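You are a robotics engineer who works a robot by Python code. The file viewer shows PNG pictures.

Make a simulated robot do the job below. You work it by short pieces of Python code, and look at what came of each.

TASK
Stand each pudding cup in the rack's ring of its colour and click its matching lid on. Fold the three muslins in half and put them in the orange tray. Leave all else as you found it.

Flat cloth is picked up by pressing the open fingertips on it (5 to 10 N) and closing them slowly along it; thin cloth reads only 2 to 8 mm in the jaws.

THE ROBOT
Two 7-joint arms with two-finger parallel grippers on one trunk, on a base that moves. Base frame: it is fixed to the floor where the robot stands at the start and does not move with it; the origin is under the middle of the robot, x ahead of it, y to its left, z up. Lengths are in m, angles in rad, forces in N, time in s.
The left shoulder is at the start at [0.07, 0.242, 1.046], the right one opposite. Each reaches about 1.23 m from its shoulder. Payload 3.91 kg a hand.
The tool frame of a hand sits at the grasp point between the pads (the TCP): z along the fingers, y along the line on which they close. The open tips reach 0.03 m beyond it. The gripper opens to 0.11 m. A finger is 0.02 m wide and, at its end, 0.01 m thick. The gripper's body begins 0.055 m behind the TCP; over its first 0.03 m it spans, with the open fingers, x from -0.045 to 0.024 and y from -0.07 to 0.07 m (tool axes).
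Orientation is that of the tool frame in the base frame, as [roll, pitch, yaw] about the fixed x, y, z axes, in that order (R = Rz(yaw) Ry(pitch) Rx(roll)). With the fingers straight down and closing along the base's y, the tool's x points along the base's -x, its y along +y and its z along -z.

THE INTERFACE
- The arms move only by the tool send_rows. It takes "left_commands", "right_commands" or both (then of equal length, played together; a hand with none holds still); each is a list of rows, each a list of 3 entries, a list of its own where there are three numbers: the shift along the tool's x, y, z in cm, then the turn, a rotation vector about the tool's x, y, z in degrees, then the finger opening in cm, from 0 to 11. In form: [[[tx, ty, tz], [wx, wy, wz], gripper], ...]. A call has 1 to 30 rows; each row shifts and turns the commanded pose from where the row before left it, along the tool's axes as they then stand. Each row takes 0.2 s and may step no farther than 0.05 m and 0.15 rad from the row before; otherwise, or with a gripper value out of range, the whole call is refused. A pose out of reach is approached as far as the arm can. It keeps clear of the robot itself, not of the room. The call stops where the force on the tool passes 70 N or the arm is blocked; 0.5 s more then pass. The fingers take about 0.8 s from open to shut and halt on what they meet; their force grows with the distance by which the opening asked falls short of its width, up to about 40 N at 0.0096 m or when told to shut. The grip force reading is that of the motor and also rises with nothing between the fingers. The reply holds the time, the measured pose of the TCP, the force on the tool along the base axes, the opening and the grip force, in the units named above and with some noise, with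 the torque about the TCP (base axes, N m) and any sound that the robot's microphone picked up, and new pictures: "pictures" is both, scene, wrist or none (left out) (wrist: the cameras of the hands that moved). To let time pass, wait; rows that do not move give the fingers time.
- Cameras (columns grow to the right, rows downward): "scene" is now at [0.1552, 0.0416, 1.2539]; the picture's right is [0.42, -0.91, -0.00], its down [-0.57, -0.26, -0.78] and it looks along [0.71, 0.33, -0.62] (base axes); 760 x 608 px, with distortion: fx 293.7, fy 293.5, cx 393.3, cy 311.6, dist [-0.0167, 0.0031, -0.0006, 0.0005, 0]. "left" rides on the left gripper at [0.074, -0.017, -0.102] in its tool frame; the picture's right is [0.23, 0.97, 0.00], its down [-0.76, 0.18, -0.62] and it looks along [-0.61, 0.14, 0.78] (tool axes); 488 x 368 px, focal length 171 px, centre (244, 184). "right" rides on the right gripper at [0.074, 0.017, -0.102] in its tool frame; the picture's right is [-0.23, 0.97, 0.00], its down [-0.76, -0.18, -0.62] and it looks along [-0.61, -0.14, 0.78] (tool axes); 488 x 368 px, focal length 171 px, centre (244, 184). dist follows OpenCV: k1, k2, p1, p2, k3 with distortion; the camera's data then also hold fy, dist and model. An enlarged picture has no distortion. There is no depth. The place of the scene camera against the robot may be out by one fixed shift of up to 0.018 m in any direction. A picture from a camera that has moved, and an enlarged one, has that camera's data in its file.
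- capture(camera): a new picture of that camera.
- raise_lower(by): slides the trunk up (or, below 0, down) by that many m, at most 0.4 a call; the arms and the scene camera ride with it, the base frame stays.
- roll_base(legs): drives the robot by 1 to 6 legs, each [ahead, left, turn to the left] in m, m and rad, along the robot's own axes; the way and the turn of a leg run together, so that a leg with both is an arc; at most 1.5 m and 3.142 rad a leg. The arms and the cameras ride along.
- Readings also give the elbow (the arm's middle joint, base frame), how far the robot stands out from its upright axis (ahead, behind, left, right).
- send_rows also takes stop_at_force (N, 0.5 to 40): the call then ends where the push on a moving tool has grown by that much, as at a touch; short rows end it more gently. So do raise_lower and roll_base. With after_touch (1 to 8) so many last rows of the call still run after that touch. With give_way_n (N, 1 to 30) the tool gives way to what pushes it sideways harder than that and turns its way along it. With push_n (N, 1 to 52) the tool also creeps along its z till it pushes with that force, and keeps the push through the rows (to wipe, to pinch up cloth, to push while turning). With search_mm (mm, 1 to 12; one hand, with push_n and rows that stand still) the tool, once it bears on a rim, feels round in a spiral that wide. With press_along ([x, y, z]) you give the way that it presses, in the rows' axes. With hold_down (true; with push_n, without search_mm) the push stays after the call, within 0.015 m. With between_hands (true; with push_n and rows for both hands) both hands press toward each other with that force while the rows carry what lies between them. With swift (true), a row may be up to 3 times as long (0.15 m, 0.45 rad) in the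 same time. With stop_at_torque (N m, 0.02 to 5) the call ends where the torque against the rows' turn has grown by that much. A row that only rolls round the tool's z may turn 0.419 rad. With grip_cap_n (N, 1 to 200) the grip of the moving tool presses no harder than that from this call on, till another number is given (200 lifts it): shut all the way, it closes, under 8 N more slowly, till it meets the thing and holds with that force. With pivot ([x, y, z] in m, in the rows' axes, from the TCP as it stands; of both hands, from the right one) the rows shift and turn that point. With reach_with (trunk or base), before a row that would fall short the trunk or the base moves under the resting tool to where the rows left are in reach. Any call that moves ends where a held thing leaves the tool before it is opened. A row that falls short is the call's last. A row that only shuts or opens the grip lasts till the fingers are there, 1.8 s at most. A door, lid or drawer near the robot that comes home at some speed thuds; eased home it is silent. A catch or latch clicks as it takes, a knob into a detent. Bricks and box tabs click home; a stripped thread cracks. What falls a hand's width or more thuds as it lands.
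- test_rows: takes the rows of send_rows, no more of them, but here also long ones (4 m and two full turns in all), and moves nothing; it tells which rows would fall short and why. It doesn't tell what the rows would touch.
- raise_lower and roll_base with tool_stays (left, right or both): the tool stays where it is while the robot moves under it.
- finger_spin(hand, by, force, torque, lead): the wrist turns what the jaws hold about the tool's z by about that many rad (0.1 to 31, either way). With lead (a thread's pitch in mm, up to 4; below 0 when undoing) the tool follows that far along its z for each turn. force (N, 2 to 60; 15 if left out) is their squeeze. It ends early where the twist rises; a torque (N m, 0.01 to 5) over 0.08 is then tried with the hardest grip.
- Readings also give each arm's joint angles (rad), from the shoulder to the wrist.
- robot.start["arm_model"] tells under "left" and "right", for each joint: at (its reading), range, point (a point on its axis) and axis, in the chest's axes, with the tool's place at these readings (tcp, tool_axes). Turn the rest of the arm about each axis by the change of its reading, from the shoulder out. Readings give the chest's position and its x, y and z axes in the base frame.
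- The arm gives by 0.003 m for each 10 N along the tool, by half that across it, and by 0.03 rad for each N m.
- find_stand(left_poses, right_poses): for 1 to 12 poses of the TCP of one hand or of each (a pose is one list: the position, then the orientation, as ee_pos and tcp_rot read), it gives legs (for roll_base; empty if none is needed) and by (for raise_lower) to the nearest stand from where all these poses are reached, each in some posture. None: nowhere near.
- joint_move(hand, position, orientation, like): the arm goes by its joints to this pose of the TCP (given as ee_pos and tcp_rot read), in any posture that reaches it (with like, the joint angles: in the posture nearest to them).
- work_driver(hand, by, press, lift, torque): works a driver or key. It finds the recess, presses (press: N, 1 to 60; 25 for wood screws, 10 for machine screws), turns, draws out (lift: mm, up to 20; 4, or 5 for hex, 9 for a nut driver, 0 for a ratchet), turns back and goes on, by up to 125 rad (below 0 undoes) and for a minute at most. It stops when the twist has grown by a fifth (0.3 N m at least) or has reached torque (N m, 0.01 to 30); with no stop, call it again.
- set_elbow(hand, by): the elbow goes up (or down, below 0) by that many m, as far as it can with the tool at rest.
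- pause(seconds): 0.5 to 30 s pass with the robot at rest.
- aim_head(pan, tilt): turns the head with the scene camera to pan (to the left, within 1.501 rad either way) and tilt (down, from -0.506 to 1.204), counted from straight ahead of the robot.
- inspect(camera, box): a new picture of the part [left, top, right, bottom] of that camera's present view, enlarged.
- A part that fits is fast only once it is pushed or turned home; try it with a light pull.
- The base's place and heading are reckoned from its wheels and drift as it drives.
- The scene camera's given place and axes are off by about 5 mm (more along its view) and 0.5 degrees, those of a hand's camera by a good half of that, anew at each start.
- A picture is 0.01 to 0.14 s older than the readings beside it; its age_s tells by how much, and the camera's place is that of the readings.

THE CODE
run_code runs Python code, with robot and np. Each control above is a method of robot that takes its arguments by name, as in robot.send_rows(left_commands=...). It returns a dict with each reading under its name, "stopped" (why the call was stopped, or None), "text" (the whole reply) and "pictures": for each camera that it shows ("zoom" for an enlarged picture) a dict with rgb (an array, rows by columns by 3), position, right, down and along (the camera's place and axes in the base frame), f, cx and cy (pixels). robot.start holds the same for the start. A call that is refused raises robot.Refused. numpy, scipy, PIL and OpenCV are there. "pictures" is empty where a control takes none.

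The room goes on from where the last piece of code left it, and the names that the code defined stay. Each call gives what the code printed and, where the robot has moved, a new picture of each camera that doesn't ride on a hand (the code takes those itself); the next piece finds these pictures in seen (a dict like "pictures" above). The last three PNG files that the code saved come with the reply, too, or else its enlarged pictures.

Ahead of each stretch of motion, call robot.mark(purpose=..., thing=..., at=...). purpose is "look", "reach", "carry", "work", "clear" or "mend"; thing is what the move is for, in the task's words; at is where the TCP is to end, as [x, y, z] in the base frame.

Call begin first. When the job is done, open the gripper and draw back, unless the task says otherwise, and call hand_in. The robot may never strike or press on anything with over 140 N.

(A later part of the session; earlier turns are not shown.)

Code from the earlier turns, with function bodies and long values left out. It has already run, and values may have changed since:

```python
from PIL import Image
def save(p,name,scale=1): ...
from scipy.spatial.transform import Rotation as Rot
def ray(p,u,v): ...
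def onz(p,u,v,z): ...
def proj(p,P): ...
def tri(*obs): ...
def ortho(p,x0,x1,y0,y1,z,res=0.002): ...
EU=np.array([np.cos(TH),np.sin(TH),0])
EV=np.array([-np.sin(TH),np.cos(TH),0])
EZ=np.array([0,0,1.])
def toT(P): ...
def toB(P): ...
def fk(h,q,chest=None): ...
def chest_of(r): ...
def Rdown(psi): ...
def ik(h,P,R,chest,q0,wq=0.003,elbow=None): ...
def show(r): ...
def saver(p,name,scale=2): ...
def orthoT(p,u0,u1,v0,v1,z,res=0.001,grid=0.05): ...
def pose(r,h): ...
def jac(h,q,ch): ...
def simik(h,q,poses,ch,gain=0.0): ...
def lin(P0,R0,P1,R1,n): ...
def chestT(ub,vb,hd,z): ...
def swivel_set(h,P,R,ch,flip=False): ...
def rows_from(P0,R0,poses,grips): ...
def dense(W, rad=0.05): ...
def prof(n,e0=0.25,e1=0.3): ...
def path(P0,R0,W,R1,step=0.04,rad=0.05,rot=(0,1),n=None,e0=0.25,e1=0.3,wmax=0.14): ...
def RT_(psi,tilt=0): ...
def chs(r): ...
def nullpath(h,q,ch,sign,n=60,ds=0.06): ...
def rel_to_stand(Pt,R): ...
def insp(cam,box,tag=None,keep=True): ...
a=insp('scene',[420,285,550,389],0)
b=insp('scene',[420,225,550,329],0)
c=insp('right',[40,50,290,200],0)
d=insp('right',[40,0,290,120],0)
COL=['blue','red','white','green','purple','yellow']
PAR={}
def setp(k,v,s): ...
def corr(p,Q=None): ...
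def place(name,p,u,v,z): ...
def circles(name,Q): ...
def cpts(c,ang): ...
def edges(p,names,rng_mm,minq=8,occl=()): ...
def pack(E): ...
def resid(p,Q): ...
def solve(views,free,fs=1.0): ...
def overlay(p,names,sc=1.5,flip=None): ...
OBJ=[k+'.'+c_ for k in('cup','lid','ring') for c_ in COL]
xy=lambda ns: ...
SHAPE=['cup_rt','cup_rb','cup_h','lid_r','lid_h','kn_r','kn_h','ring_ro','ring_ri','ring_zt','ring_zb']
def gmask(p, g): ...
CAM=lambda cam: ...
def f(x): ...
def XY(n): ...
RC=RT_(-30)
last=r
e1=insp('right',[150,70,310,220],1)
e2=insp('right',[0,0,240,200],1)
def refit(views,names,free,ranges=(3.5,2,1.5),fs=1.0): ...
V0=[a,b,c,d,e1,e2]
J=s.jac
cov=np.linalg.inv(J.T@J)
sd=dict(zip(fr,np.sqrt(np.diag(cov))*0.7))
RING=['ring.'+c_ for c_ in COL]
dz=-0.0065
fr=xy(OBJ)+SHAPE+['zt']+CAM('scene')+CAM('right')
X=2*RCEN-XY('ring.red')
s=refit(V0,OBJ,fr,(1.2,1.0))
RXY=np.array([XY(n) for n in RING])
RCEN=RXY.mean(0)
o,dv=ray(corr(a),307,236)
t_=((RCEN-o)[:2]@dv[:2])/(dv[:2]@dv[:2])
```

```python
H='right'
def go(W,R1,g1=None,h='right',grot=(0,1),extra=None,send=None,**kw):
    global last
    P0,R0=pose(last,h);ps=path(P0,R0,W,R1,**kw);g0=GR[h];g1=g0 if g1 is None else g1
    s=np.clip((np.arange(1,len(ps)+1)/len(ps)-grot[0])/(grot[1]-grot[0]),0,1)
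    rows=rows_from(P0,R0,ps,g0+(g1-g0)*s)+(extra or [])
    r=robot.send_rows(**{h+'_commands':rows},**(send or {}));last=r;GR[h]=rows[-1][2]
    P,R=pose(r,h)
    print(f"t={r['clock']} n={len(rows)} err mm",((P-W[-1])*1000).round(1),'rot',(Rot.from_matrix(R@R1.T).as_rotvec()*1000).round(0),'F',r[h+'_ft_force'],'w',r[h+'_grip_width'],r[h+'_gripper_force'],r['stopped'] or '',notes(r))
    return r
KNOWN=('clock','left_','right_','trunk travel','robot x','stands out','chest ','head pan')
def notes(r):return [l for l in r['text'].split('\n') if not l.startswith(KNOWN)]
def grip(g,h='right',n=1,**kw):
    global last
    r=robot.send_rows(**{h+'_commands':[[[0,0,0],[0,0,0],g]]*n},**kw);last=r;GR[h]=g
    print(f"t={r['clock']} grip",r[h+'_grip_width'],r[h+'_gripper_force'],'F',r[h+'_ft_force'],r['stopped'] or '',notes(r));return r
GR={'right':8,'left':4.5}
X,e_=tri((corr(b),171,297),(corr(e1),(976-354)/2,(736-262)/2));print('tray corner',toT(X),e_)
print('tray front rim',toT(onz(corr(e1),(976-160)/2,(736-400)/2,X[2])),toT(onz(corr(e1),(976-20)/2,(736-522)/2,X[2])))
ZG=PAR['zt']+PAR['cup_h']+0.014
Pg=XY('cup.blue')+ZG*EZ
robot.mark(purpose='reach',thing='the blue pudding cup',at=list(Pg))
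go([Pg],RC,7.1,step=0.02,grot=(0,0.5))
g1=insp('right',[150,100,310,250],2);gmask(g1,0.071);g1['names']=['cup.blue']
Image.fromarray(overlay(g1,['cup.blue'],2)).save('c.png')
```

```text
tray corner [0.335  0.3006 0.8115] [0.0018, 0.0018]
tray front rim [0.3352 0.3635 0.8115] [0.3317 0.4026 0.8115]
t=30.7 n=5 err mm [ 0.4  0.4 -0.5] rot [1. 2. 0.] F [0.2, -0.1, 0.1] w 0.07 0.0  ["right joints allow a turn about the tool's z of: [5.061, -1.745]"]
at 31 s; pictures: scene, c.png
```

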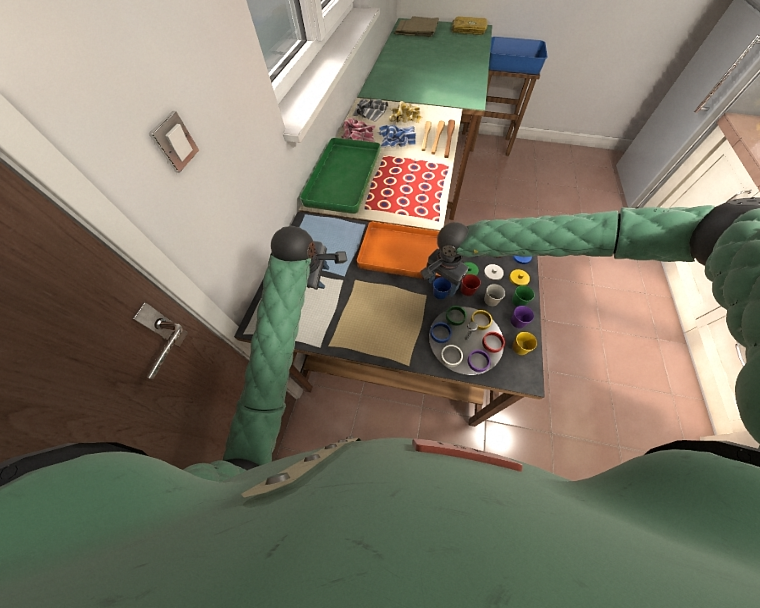

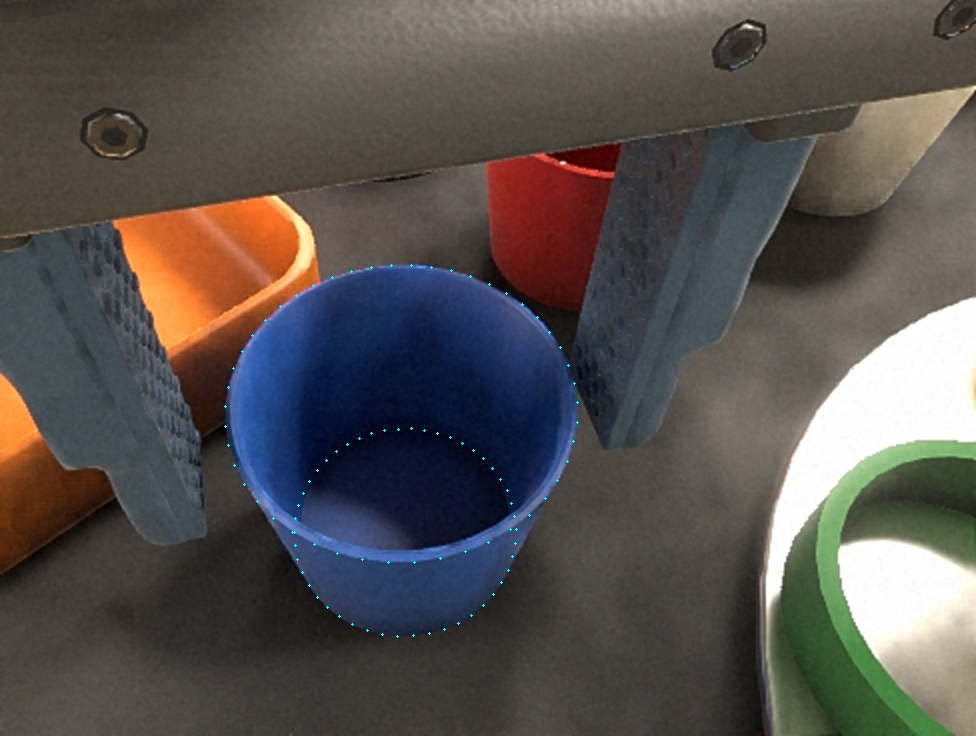

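```python
grip(4.5,grip_cap_n=8)
ZP=ZG+PAR['ring_zb']
Pq=XY('ring.blue')
robot.mark(purpose='carry',thing='the blue pudding cup',at=list(Pq+ZP*EZ))
P0,_=pose(last,H)
go([P0+0.06*EZ,Pq+0.012*EV+(ZP+0.055)*EZ+0.02*EU,Pq+(ZP+0.042)*EZ,Pq+(ZP+0.025)*EZ],RC,step=0.035,rad=0.04)
g2=insp('right',[130,70,330,250],3);gmask(g2,0.057)
P,R=pose(last,H)
setp('cup.h.x',P[0],0.01);setp('cup.h.y',P[1],0.01);setp('cup.h.z',P[2]-0.064,0.01)
g2['names']=['cup.h','ring.blue']
Image.fromarray(overlay(g2,['cup.h','ring.blue'],2)).save('c.png')
```

```text
t=32.1 grip 0.0569 8.5 F [0.1, 0.0, 1.2]  ["right joints allow a turn about the tool's z of: [5.061, -1.745]"]
t=34.3 n=9 err mm [ 0.3  0.3 -0.9] rot [-1.  5.  0.] F [0.2, -0.1, 0.0] w 0.0569 8.2  ["right joints allow a turn about the tool's z of: [4.887, -2.269]"]
at 34 s; pictures: scene, c.png
```

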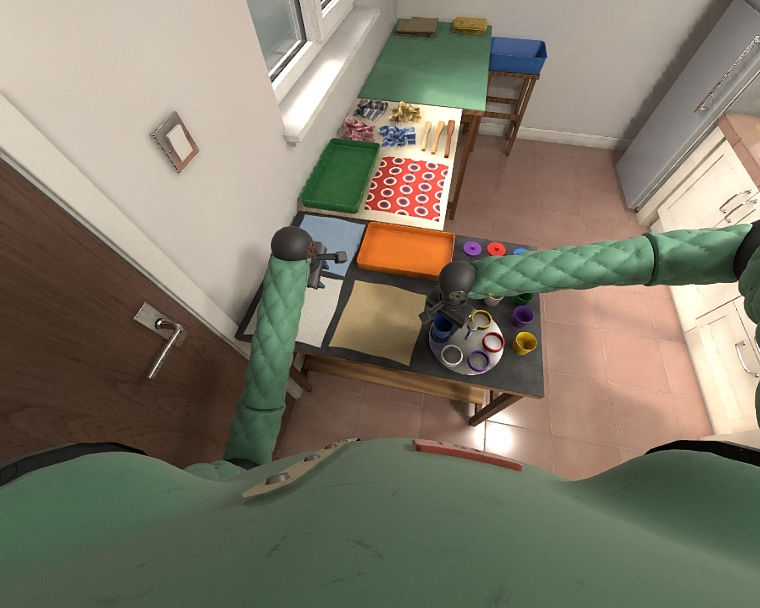

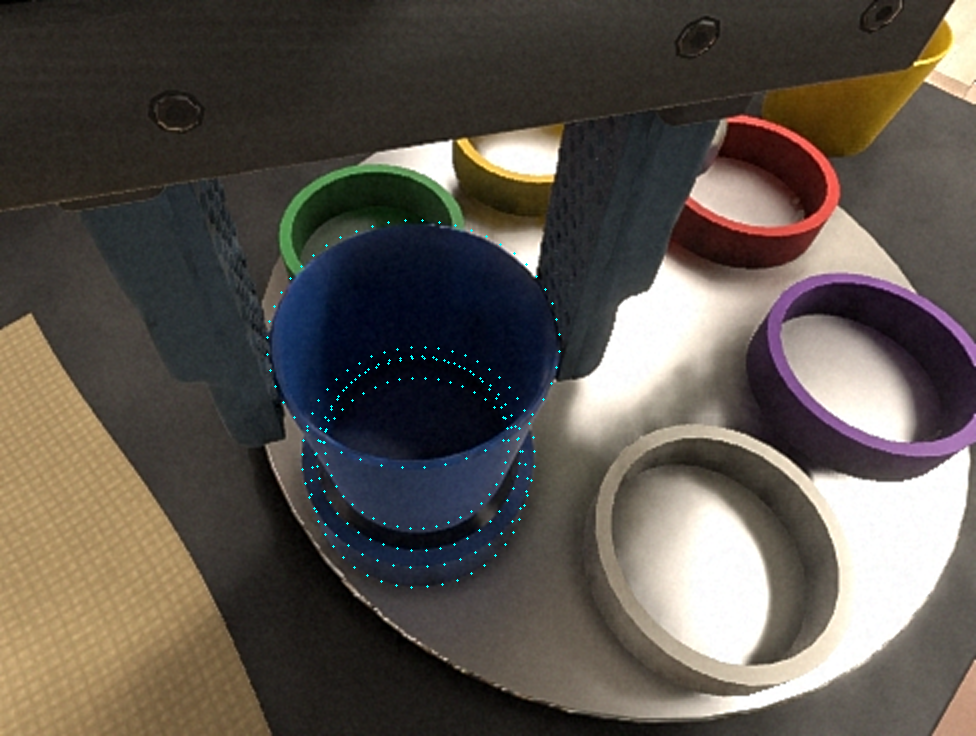

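```python
def set_cup(cn):
    Pq=XY('ring.'+cn)
    r=go([Pq+(ZP-0.0003)*EZ],RC,step=0.012,send=dict(stop_at_force=4),e0=0.01,e1=0.3)
    return r
def next_cup(cn,via=None):
    P0,_=pose(last,H);Pg=XY('cup.'+cn)+ZG*EZ
    robot.mark(purpose='reach',thing=f'the {cn} pudding cup',at=list(Pg))
    zh=0.895
    W=[np.r_[P0[:2],zh]]+(via or [])+[np.r_[Pg[:2],zh-0.005],Pg]
    return go(W,RC,7.2,step=0.035,rad=0.028,grot=(0.3,0.6))
r=set_cup('blue')
if abs(r['right_ee_pos'][2]-ZP)<0.002:
    robot.mark(purpose='clear',thing='the blue pudding cup',at=r['right_ee_pos'])
    grip(6.9)
    next_cup('red',[toB([0.22,0.30,0.90])])
    g3=insp('right',[150,100,310,250],4);gmask(g3,0.072)
    sc=insp('scene',[420,285,550,389],4)
    Image.fromarray(overlay(g3,['cup.red'],2)).save('c.png')
    setp('cupin.blue.x',PAR['ring.blue.x'],0.002);setp('cupin.blue.y',PAR['ring.blue.y'],0.002)
    Image.fromarray(overlay(sc,RING[1:]+['cupin.blue'])).save('a.png')
```

```text
t=35.8 n=3 err mm [ 0.1 -0.1  0.9] rot [-2. -5.  0.] F [0.3, 0.1, -0.2] w 0.0569 7.6  ["right joints allow a turn about the tool's z of: [4.887, -2.269]"]
t=36.4 grip 0.0689 0.1 F [0.3, 0.0, 0.0]  ["right joints allow a turn about the tool's z of: [4.887, -2.269]"]
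t=38.9 n=11 err mm [-0.5 -0.2 -0.3] rot [-2. -2.  0.] F [0.2, 0.1, 0.3] w 0.0718 0.1  ["right joints allow a turn about the tool's z of: [5.061, -1.571]"]
at 39 s; pictures: scene, c.png, a.png
```

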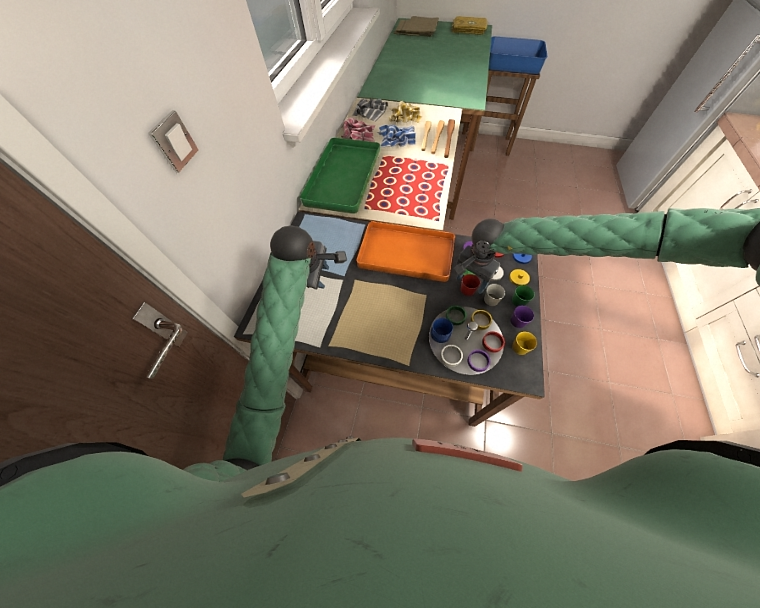

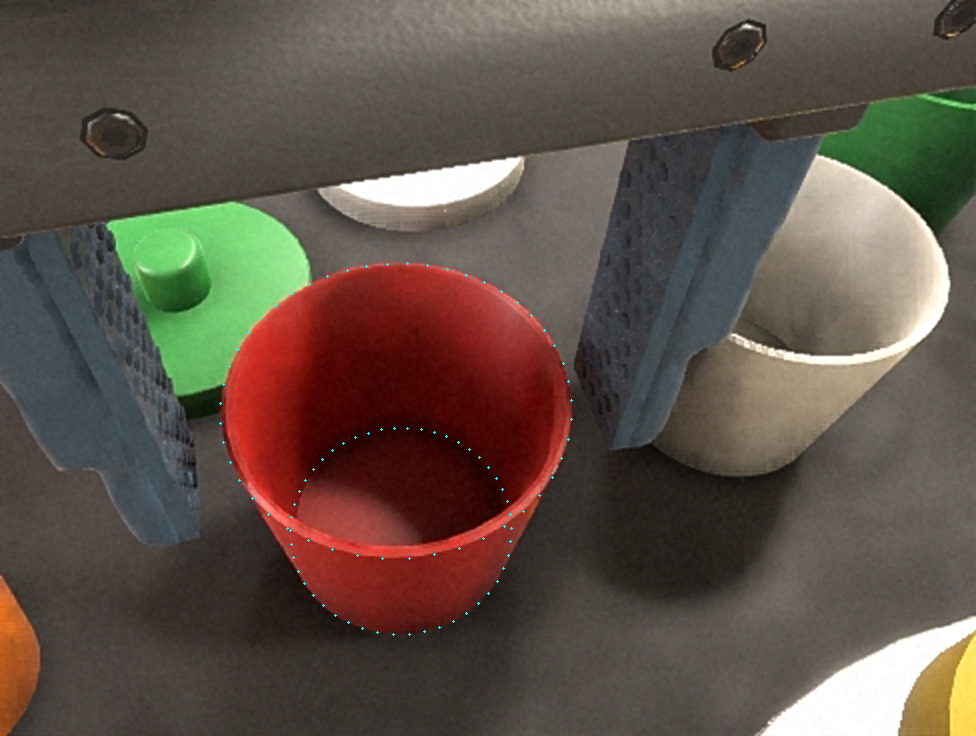

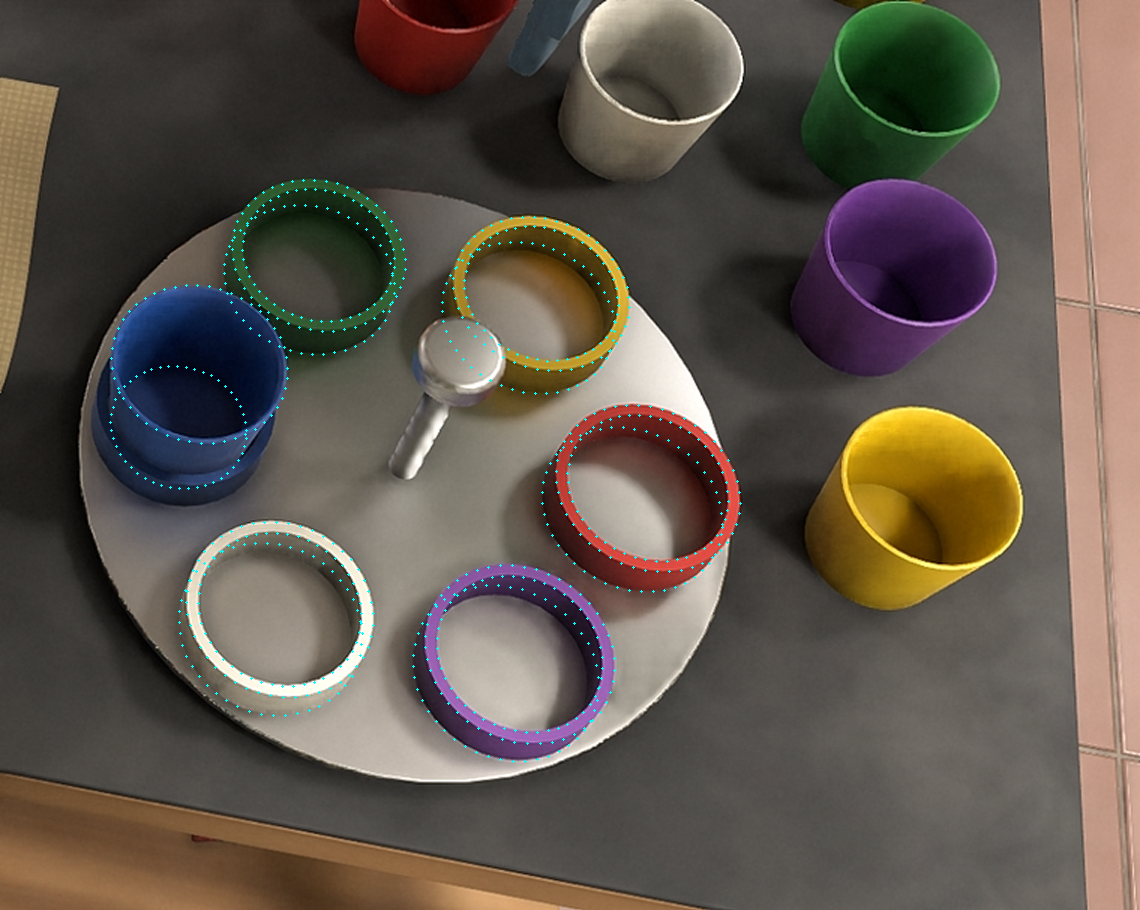

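```python
CMD={}
def cur(h):return CMD[h] if h in CMD else pose(last,h)
def upd(r,h,P1,R1,k=0.3):
    P,R=pose(r,h)
    if r['stopped'] or np.linalg.norm(P-P1)>0.003:CMD[h]=(P,R)
    else:CMD[h]=(P1+k*(P-P1),Rot.from_rotvec(k*Rot.from_matrix(R@R1.T).as_rotvec()).as_matrix()@R1)
def notes(r):return [l for l in r['text'].split('\n') if not l.startswith(KNOWN+('right joints','left joints'))]
STATE={c_:'table' for c_ in COL};STATE['blue']='ring'
def obstacles(skip=()):
    O=[(RCEN,0.005,0.78,0.868),(RCEN,0.0155,0.865,0.878)]
    for c_ in COL:
        if c_ in skip:continue
        if STATE[c_]=='table':O.append((XY('cup.'+c_),0.0292,0.78,0.829))
        if STATE[c_]=='ring':O.append((XY('ring.'+c_),0.0292,0.79,0.841))
        if STATE[c_]=='lid':O+=[(XY('ring.'+c_),0.0325,0.79,0.845),(XY('ring.'+c_),0.0072,0.79,0.859)]
    return O
def clearance(ps,gs,held=None,skip=()):
    best=(9,None);an=np.linspace(0,2*np.pi,24,endpoint=False)
    for i,((P,R),g) in enumerate(zip(ps,gs)):
        g=g/100;pts=[[x,s*(g/2+t),z] for s in(-1,1) for x in(-0.01,0,0.01) for z,ts in((0.03,(0,.01)),(0.018,(0,.011)),(0.008,(0,.018)),(-0.01,(0,.02)),(-0.03,(0,.02))) for t in ts]
        pts+=[[x,y,-0.055] for x in np.linspace(-0.045,0.024,6) for y in np.linspace(-0.07,0.07,11)]
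        if held=='cup':pts+=[[r_*np.cos(a_),r_*np.sin(a_),z] for a_ in an for r_,z in((0.0292,0.014),(0.0264,0.039),(0.0236,0.064),(0.012,0.064))]
        if held=='lid':pts+=[[r_*np.cos(a_),r_*np.sin(a_),z] for a_ in an for r_,z in((0.0325,0.032),(0.0325,0.042),(0.016,0.042))]
        X=np.array(pts)@R.T+P
        for k,(c_,r_,z0,z1) in enumerate(obstacles(skip)):
            dr=np.linalg.norm((X-c_)[:,:2],axis=1)-r_;dz=np.maximum(X[:,2]-z1,z0-X[:,2])
            dd=np.where((dr<0)&(dz<0),np.maximum(dr,dz),np.hypot(np.maximum(dr,0),np.maximum(dz,0))).min()
            if dd<best[0]:best=(round(float(dd),4),(i,k))
    return best
def go(W,R1,g1=None,h='right',grot=(0,1),extra=None,send=None,check=None,dry=False,**kw):
    global last
    P0,R0=cur(h);ps=path(P0,R0,W,R1,**kw);g0=GR[h];g1=g0 if g1 is None else g1
    s=np.clip((np.arange(1,len(ps)+1)/len(ps)-grot[0])/(grot[1]-grot[0]),0,1);gs=g0+(g1-g0)*s
    if check is not None:
        pp=[(P0,R0)]+ps;fine=[];fg=[]
        for j in range(len(ps)):
            for t in(.25,.5,.75,1):fine.append((pp[j][0]*(1-t)+pp[j+1][0]*t,pp[j+1][1]));fg.append({'cup':5.8,'lid':1.44}.get(check.get('held'),gs[j]))
        cl=clearance(fine,fg,**check);print('clearance',cl,len(fine))
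        if dry:return cl
        assert cl[0]>0.005,'too close'
    rows=rows_from(P0,R0,ps,gs)+(extra or [])
    r=robot.send_rows(**{h+'_commands':rows},**(send or {}));last=r;GR[h]=rows[-1][2]
    P,R=pose(r,h);upd(r,h,W[-1],R1)
    print(f"t={r['clock']} n={len(rows)} err mm",((P-W[-1])*1000).round(1),'rot',(Rot.from_matrix(R@R1.T).as_rotvec()*1000).round(0),'F',r[h+'_ft_force'],'w',r[h+'_grip_width'],r[h+'_gripper_force'],r['stopped'] or '',notes(r))
    return r
def carry_cup(cn,via=(),zc=0.925,dry=False):
    P0,_=cur(H);Pq=XY('ring.'+cn)
    if not dry:robot.mark(purpose='carry',thing=f'the {cn} pudding cup',at=list(Pq+ZP*EZ))
    return go([np.r_[P0[:2],zc]]+list(via)+[Pq+zc*EZ,Pq+(ZP+0.024)*EZ],RC,step=0.035,rad=0.03,check=dict(held='cup',skip=(cn,)),dry=dry)
def next_cup(cn,prev,via=(),zh=0.90,dry=False):
    P0,_=cur(H);Pg=XY('cup.'+cn)+ZG*EZ
    if not dry:robot.mark(purpose='reach',thing=f'the {cn} pudding cup',at=list(Pg))
    return go([np.r_[P0[:2],zh]]+list(via)+[np.r_[Pg[:2],zh-0.005],Pg],RC,7.2,step=0.035,rad=0.028,grot=(0.3,0.6),check=dict(skip=(cn,prev)),dry=dry)
def finish_cup(cn):
    r=set_cup(cn);assert abs(r['right_ee_pos'][2]-ZP)<0.0025,'not seated'
    robot.mark(purpose='clear',thing=f'the {cn} pudding cup',at=r['right_ee_pos']);grip(6.9);STATE[cn]='ring'
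def take():
    r=grip(4.5,grip_cap_n=8);assert 0.054<r['right_grip_width']<0.06
# dry runs
seq=[('red',None),('yellow','red'),('white','yellow'),('purple','white'),('green','purple')]
S_=dict(STATE);C_=cur(H);G_=GR[H]
for cn,prev in seq:
    print(cn)
    if prev:
        CMD[H]=(XY('ring.'+prev)+ZP*EZ,RC);GR[H]=6.9;next_cup(cn,prev,dry=True)
    CMD[H]=(XY('cup.'+cn)+ZG*EZ,RC);carry_cup(cn,dry=True);STATE[cn]='ring'
STATE=S_;CMD[H]=C_;GR[H]=G_
```

```text
red
clearance (0.0094, (0, 3)) 48
yellow
clearance (0.0154, (3, 1)) 28
clearance (0.0144, (39, 3)) 40
white
clearance (0.0081, (0, 3)) 28
clearance (-0.0047, (33, 0)) 56
purple
clearance (-0.0036, (17, 1)) 52
clearance (0.0135, (47, 4)) 48
green
clearance (0.0054, (16, 1)) 56
clearance (0.0135, (51, 6)) 52
at 39 s; pictures: none, as the robot has not moved
```

```python
take();carry_cup('red');finish_cup('red')
next_cup('yellow','red');take();carry_cup('yellow');finish_cup('yellow')
next_cup('white','yellow')
g3=insp('right',[150,100,310,250],5);gmask(g3,0.072)
sc=insp('scene',[420,285,550,389],5)
for c_ in COL:setp(f'cupin.{c_}.x',PAR[f'ring.{c_}.x'],0.002);setp(f'cupin.{c_}.y',PAR[f'ring.{c_}.y'],0.002)
Image.fromarray(overlay(g3,['cup.white'],2)).save('c.png')
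Image.fromarray(overlay(sc,[('cupin.' if STATE[c_]=='ring' else 'ring.')+c_ for c_ in COL])).save('a.png')
```

```text
t=40.5 grip 0.0563 9.7 F [0.4, -1.0, 2.1]  []
clearance (0.0091, (0, 3)) 48
t=43.5 n=12 err mm [-0.8  0.1 -0.4] rot [4. 2. 0.] F [0.1, 0.2, -0.1] w 0.0563 9.5  []
t=45.4 n=3 err mm [0.3 0.2 0.7] rot [4. 2. 0.] F [0.3, -0.2, 0.6] w 0.0563 9.4 stopped in row 3 (right hand): the force on the tool changed by as much as was asked; the commanded pose now lies on the row's line, as far along as the tool got ["stopped in row 3 (right hand): the force on the tool changed by as much as was asked; the commanded pose now lies on the row's line, as far along as the tool got"]
t=46.0 grip 0.0693 0.1 F [0.2, 0.0, 0.1]  []
clearance (0.0156, (3, 1)) 28
t=47.9 n=7 err mm [-0.3  0.3 -0.3] rot [ 0. -2.  0.] F [0.2, -0.1, 0.0] w 0.0724 0.0  []
t=49.9 grip 0.0562 7.0 F [-0.1, 0.2, 0.0]  []
clearance (0.0144, (39, 3)) 40
t=52.4 n=10 err mm [-0.2 -0.2  0.3] rot [-4.  0.  0.] F [0.2, -0.2, -0.1] w 0.0562 6.8  []
t=54.2 n=3 err mm [ 0.  -0.2 -0. ] rot [-4.  0.  0.] F [0.1, -0.3, 0.8] w 0.0562 6.3 stopped in row 3 (right hand): the force on the tool changed by as much as was asked; the commanded pose now lies on the row's line, as far along as the tool got ["stopped in row 3 (right hand): the force on the tool changed by as much as was asked; the commanded pose now lies on the row's line, as far along as the tool got"]
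t=54.8 grip 0.0691 0.1 F [-0.1, 0.0, 0.0]  []
clearance (0.008, (0, 3)) 28
t=56.6 n=7 err mm [ 0.3 -0.5 -0.1] rot [-0.  0.  0.] F [0.1, -0.2, 0.2] w 0.0722 0.2  []
at 57 s; pictures: scene, c.png, a.png
```

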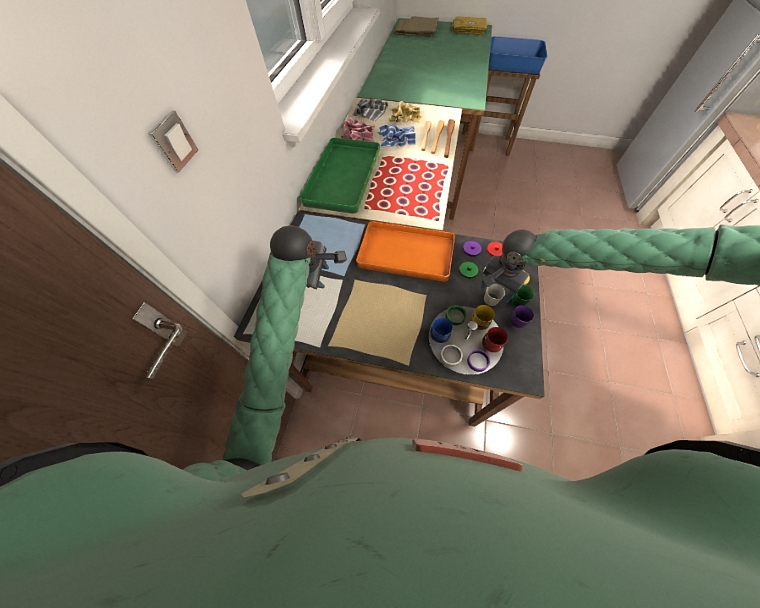

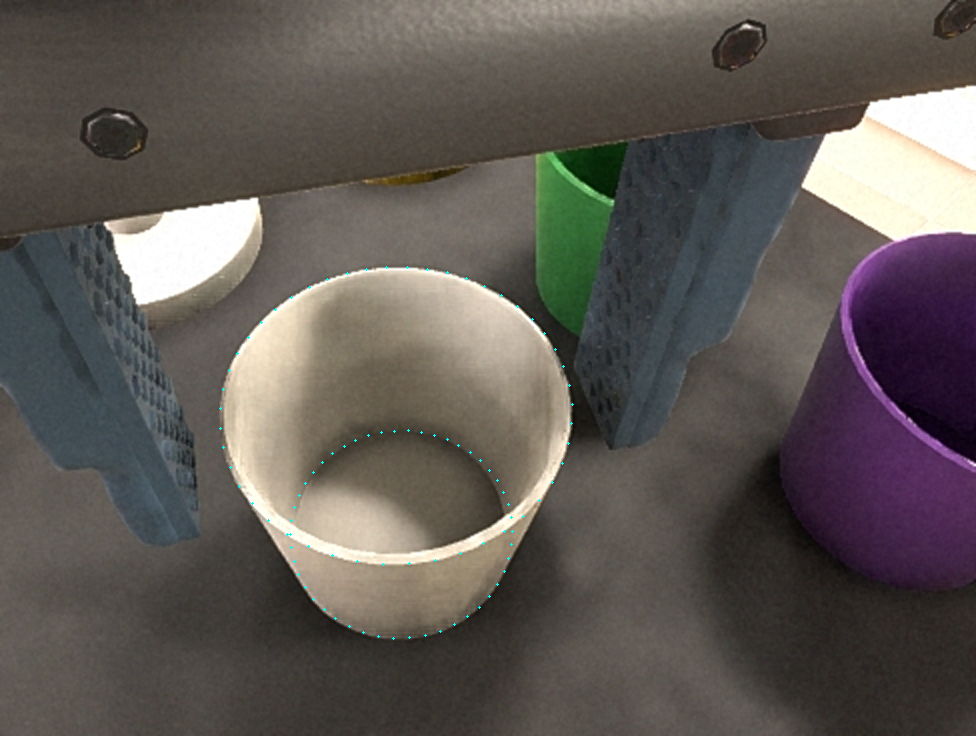

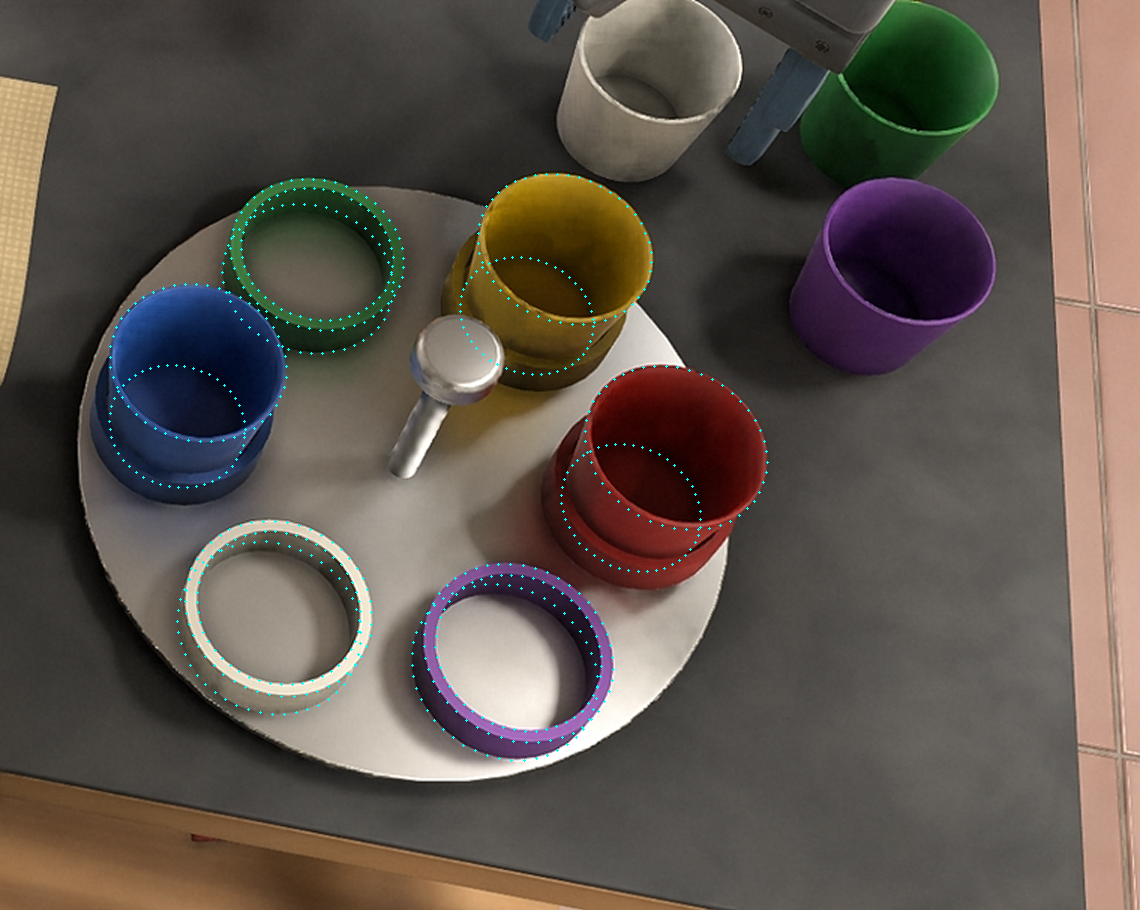

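```python
take();carry_cup('white',zc=0.957);finish_cup('white')
next_cup('purple','white',zh=0.925);take();carry_cup('purple');finish_cup('purple')
next_cup('green','purple',zh=0.915);take();carry_cup('green');finish_cup('green')
sc=insp('scene',[420,285,550,389],6);save(sc,'a.png',1.5)
g3=insp('right',[100,40,340,250],6);gmask(g3,0.069)
Image.fromarray(overlay(g3,['cupin.'+c_ for c_ in COL],2)).save('c.png')
```

```text
t=58.0 grip 0.0562 9.0 F [0.1, -0.1, 0.0]  []
clearance (0.0144, (63, 2)) 64
t=61.5 n=16 err mm [-1.   0.3 -0.1] rot [6. 1. 0.] F [0.2, -0.1, 0.3] w 0.0562 9.1  []
t=63.4 n=3 err mm [0.1 0.5 0.3] rot [6. 1. 0.] F [-0.1, -0.3, 1.1] w 0.0562 8.7 stopped in row 3 (right hand): the force on the tool changed by as much as was asked; the commanded pose now lies on the row's line, as far along as the tool got ["stopped in row 3 (right hand): the force on the tool changed by as much as was asked; the commanded pose now lies on the row's line, as far along as the tool got"]
t=64.2 grip 0.0691 0.2 F [0.1, 0.0, 0.3]  []
clearance (0.0078, (1, 2)) 60
t=67.5 n=15 err mm [ 0.4 -0.5  1. ] rot [-6.  1.  0.] F [0.1, 0.3, 0.1] w 0.0722 0.0  []
t=69.1 grip 0.0567 9.2 F [0.0, -0.1, -0.1]  []
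clearance (0.0135, (47, 4)) 48
t=71.9 n=12 err mm [-0.9  0.6 -0.3] rot [-6. -2.  2.] F [0.3, -0.1, 0.1] w 0.0567 8.4  []
t=73.7 n=3 err mm [0.3 0.8 1.5] rot [-6. -2.  2.] F [0.2, 0.0, 1.7] w 0.0567 8.3 stopped in row 3 (right hand): the force on the tool changed by as much as was asked; the commanded pose now lies on the row's line, as far along as the tool got ["stopped in row 3 (right hand): the force on the tool changed by as much as was asked; the commanded pose now lies on the row's line, as far along as the tool got"]
t=74.3 grip 0.0688 0.0 F [0.1, 0.0, 0.2]  []
clearance (0.0063, (0, 4)) 60
t=77.7 n=15 err mm [ 0.2 -1.3 -0.8] rot [ 0. -3.  0.] F [0.1, -0.1, 0.2] w 0.0716 0.0  []
t=79.1 grip 0.0571 5.6 F [0.1, -0.1, 0.1]  []
clearance (0.0135, (51, 6)) 52
t=82.1 n=13 err mm [ 0.1 -0.3  1.1] rot [ 6.  1. -5.] F [0.0, 0.0, -0.1] w 0.0571 5.7  []
t=83.5 n=3 err mm [0.5 0.  0.7] rot [ 4.  2. -5.] F [0.1, -0.1, -0.1] w 0.0571 5.3  []
t=84.0 grip 0.0689 0.1 F [0.1, 0.1, 0.1]  []
at 84 s; pictures: scene, a.png, c.png
```

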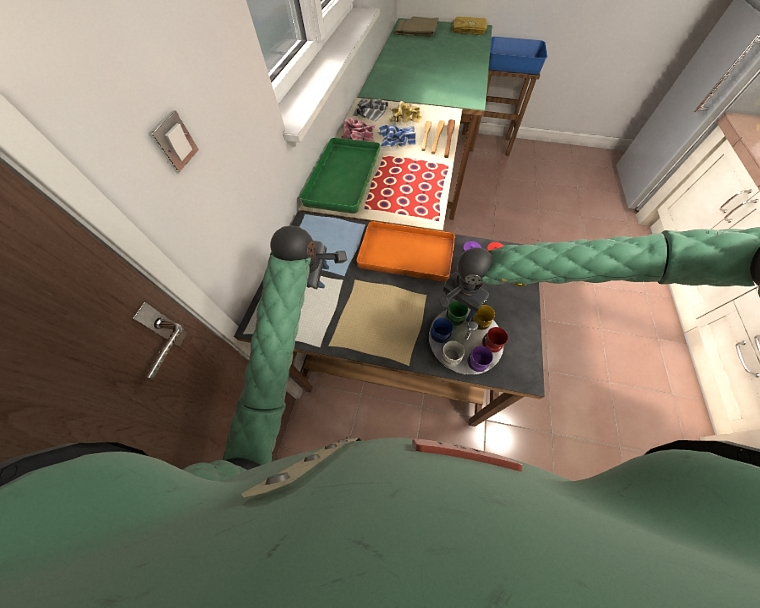

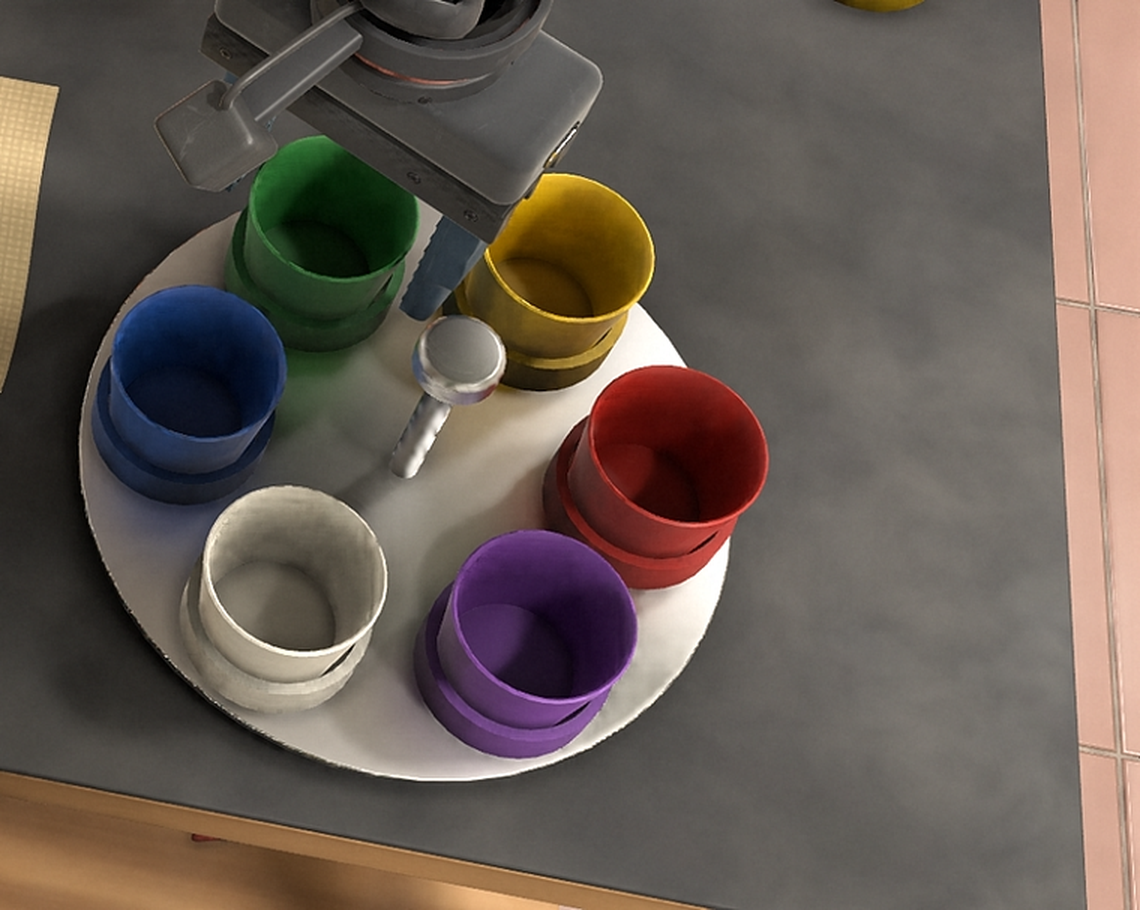

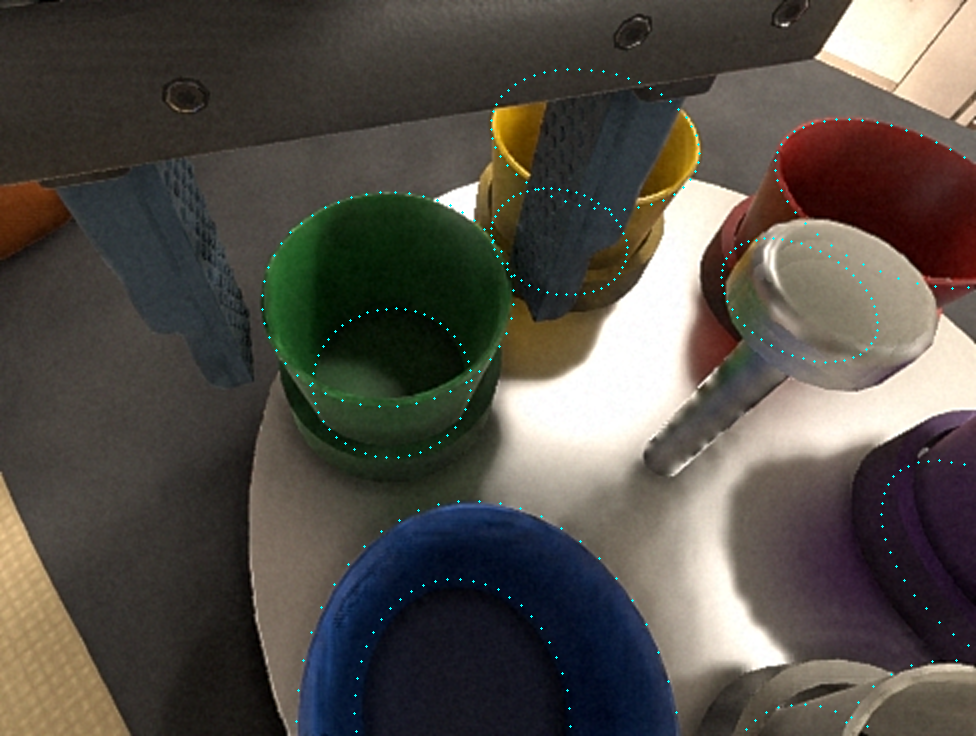

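```python
ZL=PAR['zt']+PAR['lid_h']+0.03
P0,_=cur(H);Pl=XY('lid.green')
robot.mark(purpose='reach',thing='the green lid',at=list(Pl+ZL*EZ))
go([np.r_[P0[:2],0.895],Pl+0.88*EZ,Pl+(ZL+0.007)*EZ],RC,3.0,step=0.035,rad=0.028,grot=(0.35,0.8),check=dict(skip=('green',)))
k1=insp('right',[140,80,320,240],7);gmask(k1,0.03)
Image.fromarray(overlay(k1,['lid.green'],2)).save('c.png')
sc=insp('scene',[420,285,550,389],7)
CUPIN=['cupin.'+c_ for c_ in COL]
Image.fromarray(overlay(sc,CUPIN)).save('a.png')
r=go([Pl+(ZL-0.004)*EZ],RC,n=6,e0=0.01,e1=0.01,send=dict(stop_at_force=2.5));print(r['right_ee_pos'],ZL)
```

```text
clearance (0.0066, (0, 6)) 44
t=86.9 n=11 err mm [-0.   0.1  0.6] rot [-1. -2.  3.] F [-0.4, 0.0, 0.1] w 0.0389 0.1  []
t=88.4 n=6 err mm [0.1 0.1 5.8] rot [0. 4. 2.] F [0.2, 0.0, 0.4] w 0.0299 0.0 stopped in row 5 (right hand): the force on the tool changed by as much as was asked; the commanded pose now lies on the row's line, as far along as the tool got ["stopped in row 5 (right hand): the force on the tool changed by as much as was asked; the commanded pose now lies on the row's line, as far along as the tool got"]
[0.967, 0.1958, 0.8201] 0.8183451576987679
at 88 s; pictures: scene, c.png, a.png
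```

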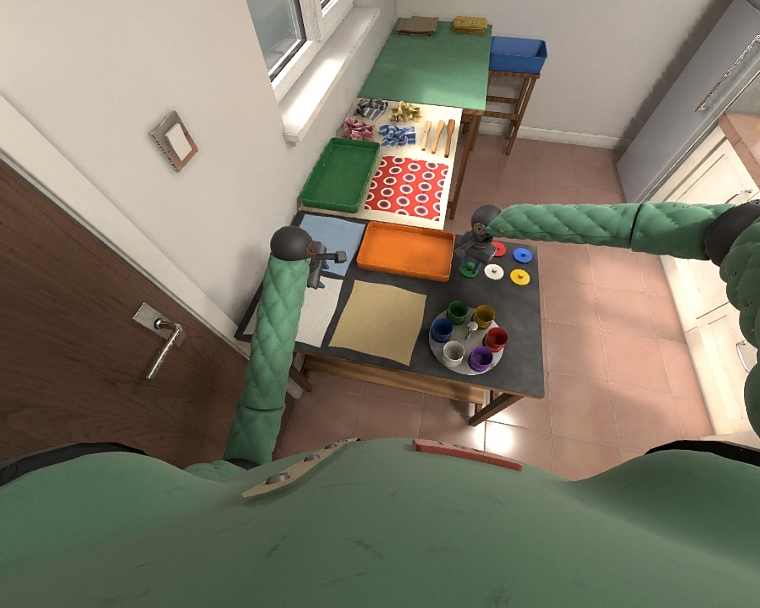

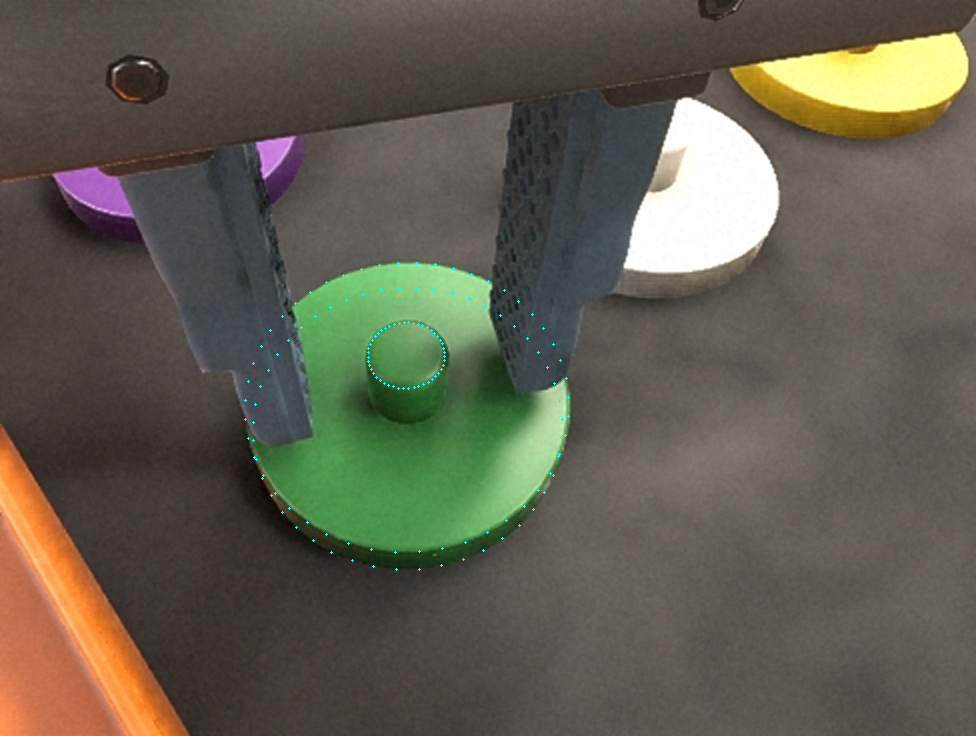

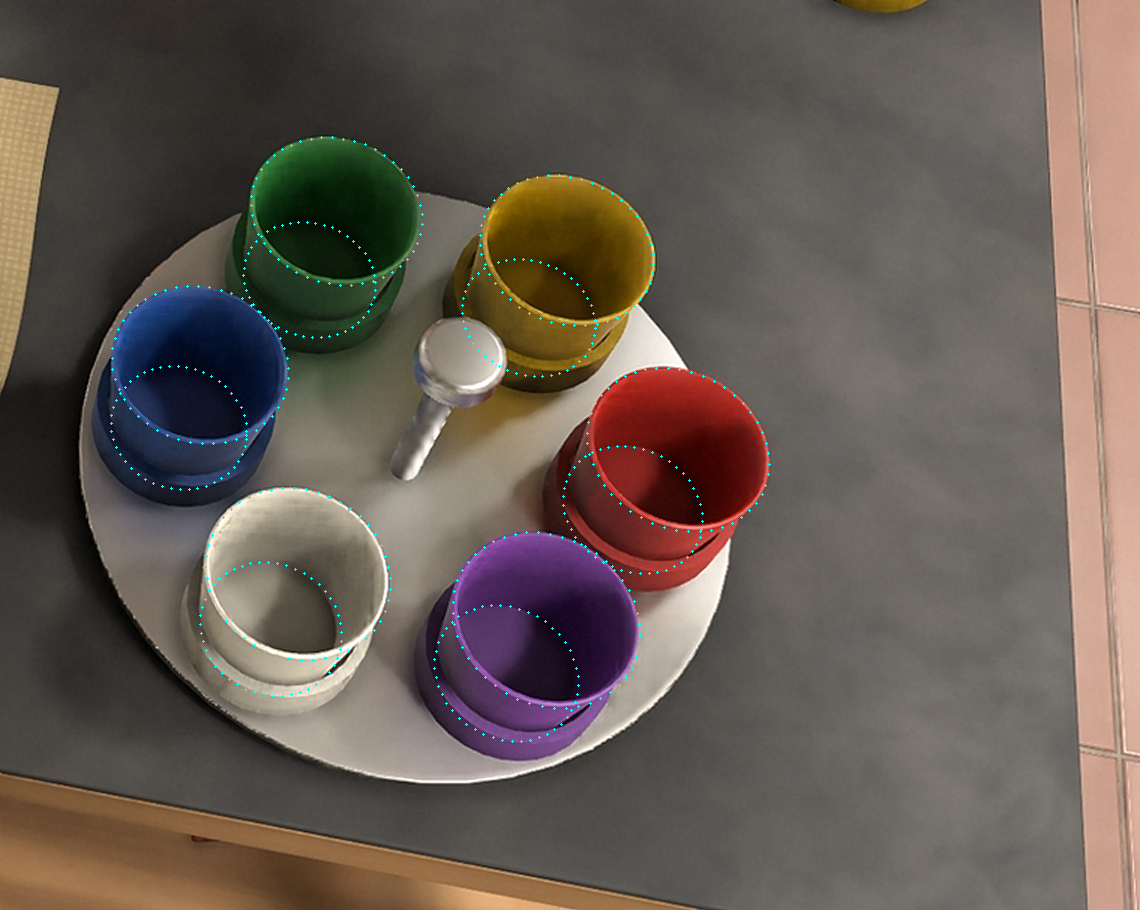

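```python
def fit_cups(views,names):
    for rg in(2,1.2):
        for p in views:p['E']=pack([e for e in edges(p,names,rg) if e[1]==0])
        solve(views,xy(names))
    for n in names:print(n,((XY(n)-XY('ring.'+n.split('.')[1]))[:2]*1000).round(1),end='; ')
    print()
fit_cups([sc],CUPIN)
ZLG=0.8203
ZRIM=ZLG+PAR['ring_zb']+PAR['cup_h']   # TCP height when the lid's lower edge is level with the cup's rim
def take_lid():
    r=grip(0,grip_cap_n=25);assert 0.009<r['right_grip_width']<0.016
def carry_lid(cn,zc=0.908,via=(),dry=False):
    P0,_=cur(H);Pq=XY('cupin.'+cn)
    if not dry:robot.mark(purpose='carry',thing=f'the {cn} lid',at=list(Pq+ZRIM*EZ))
    return go([np.r_[P0[:2],max(P0[2]+0.03,zc-0.02)]]+list(via)+[Pq+zc*EZ,Pq+(ZRIM+0.007)*EZ],RC,step=0.035,rad=[0.05]+[0.04]*len(via)+[0.018],check=dict(held='lid'),dry=dry)
take_lid();carry_lid('green')
def inhand(cn,tag):
    k=insp('right',[150,70,310,230],tag);gmask(k,0.014);P,R=pose(last,H);X=P+R@[0,0,0.0413]
    setp('lid.h.x',X[0],0.005);setp('lid.h.y',X[1],0.005);setp('lid.h.z',X[2],0.001)
    for rg in(3,2,1.2):
        k['E']=pack([e for e in edges(k,['lid.h'],rg) if e[1]<2]);solve([k],['lid.h.x','lid.h.y','lid.h.z'])
    print('lid rel. TCP mm',((XY('lid.h')-P)[:2]*1000).round(1),round((P[2]-PAR['lid.h.z'])*1000,1),'lid-cup mm',((XY('lid.h')-XY('cupin.'+cn))[:2]*1000).round(1),'res',np.median(np.abs(resid(k,PAR))).round(2))
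    return k
k2=inhand('green',8)
Image.fromarray(overlay(k2,['lid.h','cupin.green','ring.green'],2)).save('c.png')
sc2=insp('scene',[430,295,495,347],8);save(sc2,'a.png')
```

```text
cupin.blue [-0.2  0.1]; cupin.red [0.7 0.1]; cupin.white [-0.2  0.7]; cupin.green [0.  0.6]; cupin.purple [-0.1  0.1]; cupin.yellow [ 0.7 -0.4]; 
t=89.5 grip 0.0146 20.4 F [-0.7, 0.2, 2.3]  []
clearance (0.0062, (39, 5)) 40
t=91.9 n=10 err mm [-0.5  0.1 -0.5] rot [ 4.  2. -2.] F [0.0, 0.1, 0.1] w 0.0146 21.0  []
lid rel. TCP mm [-0.3  0.1] 41.4 lid-cup mm [-0.8  0.2] res 0.27
at 92 s; pictures: scene, c.png, a.png
```

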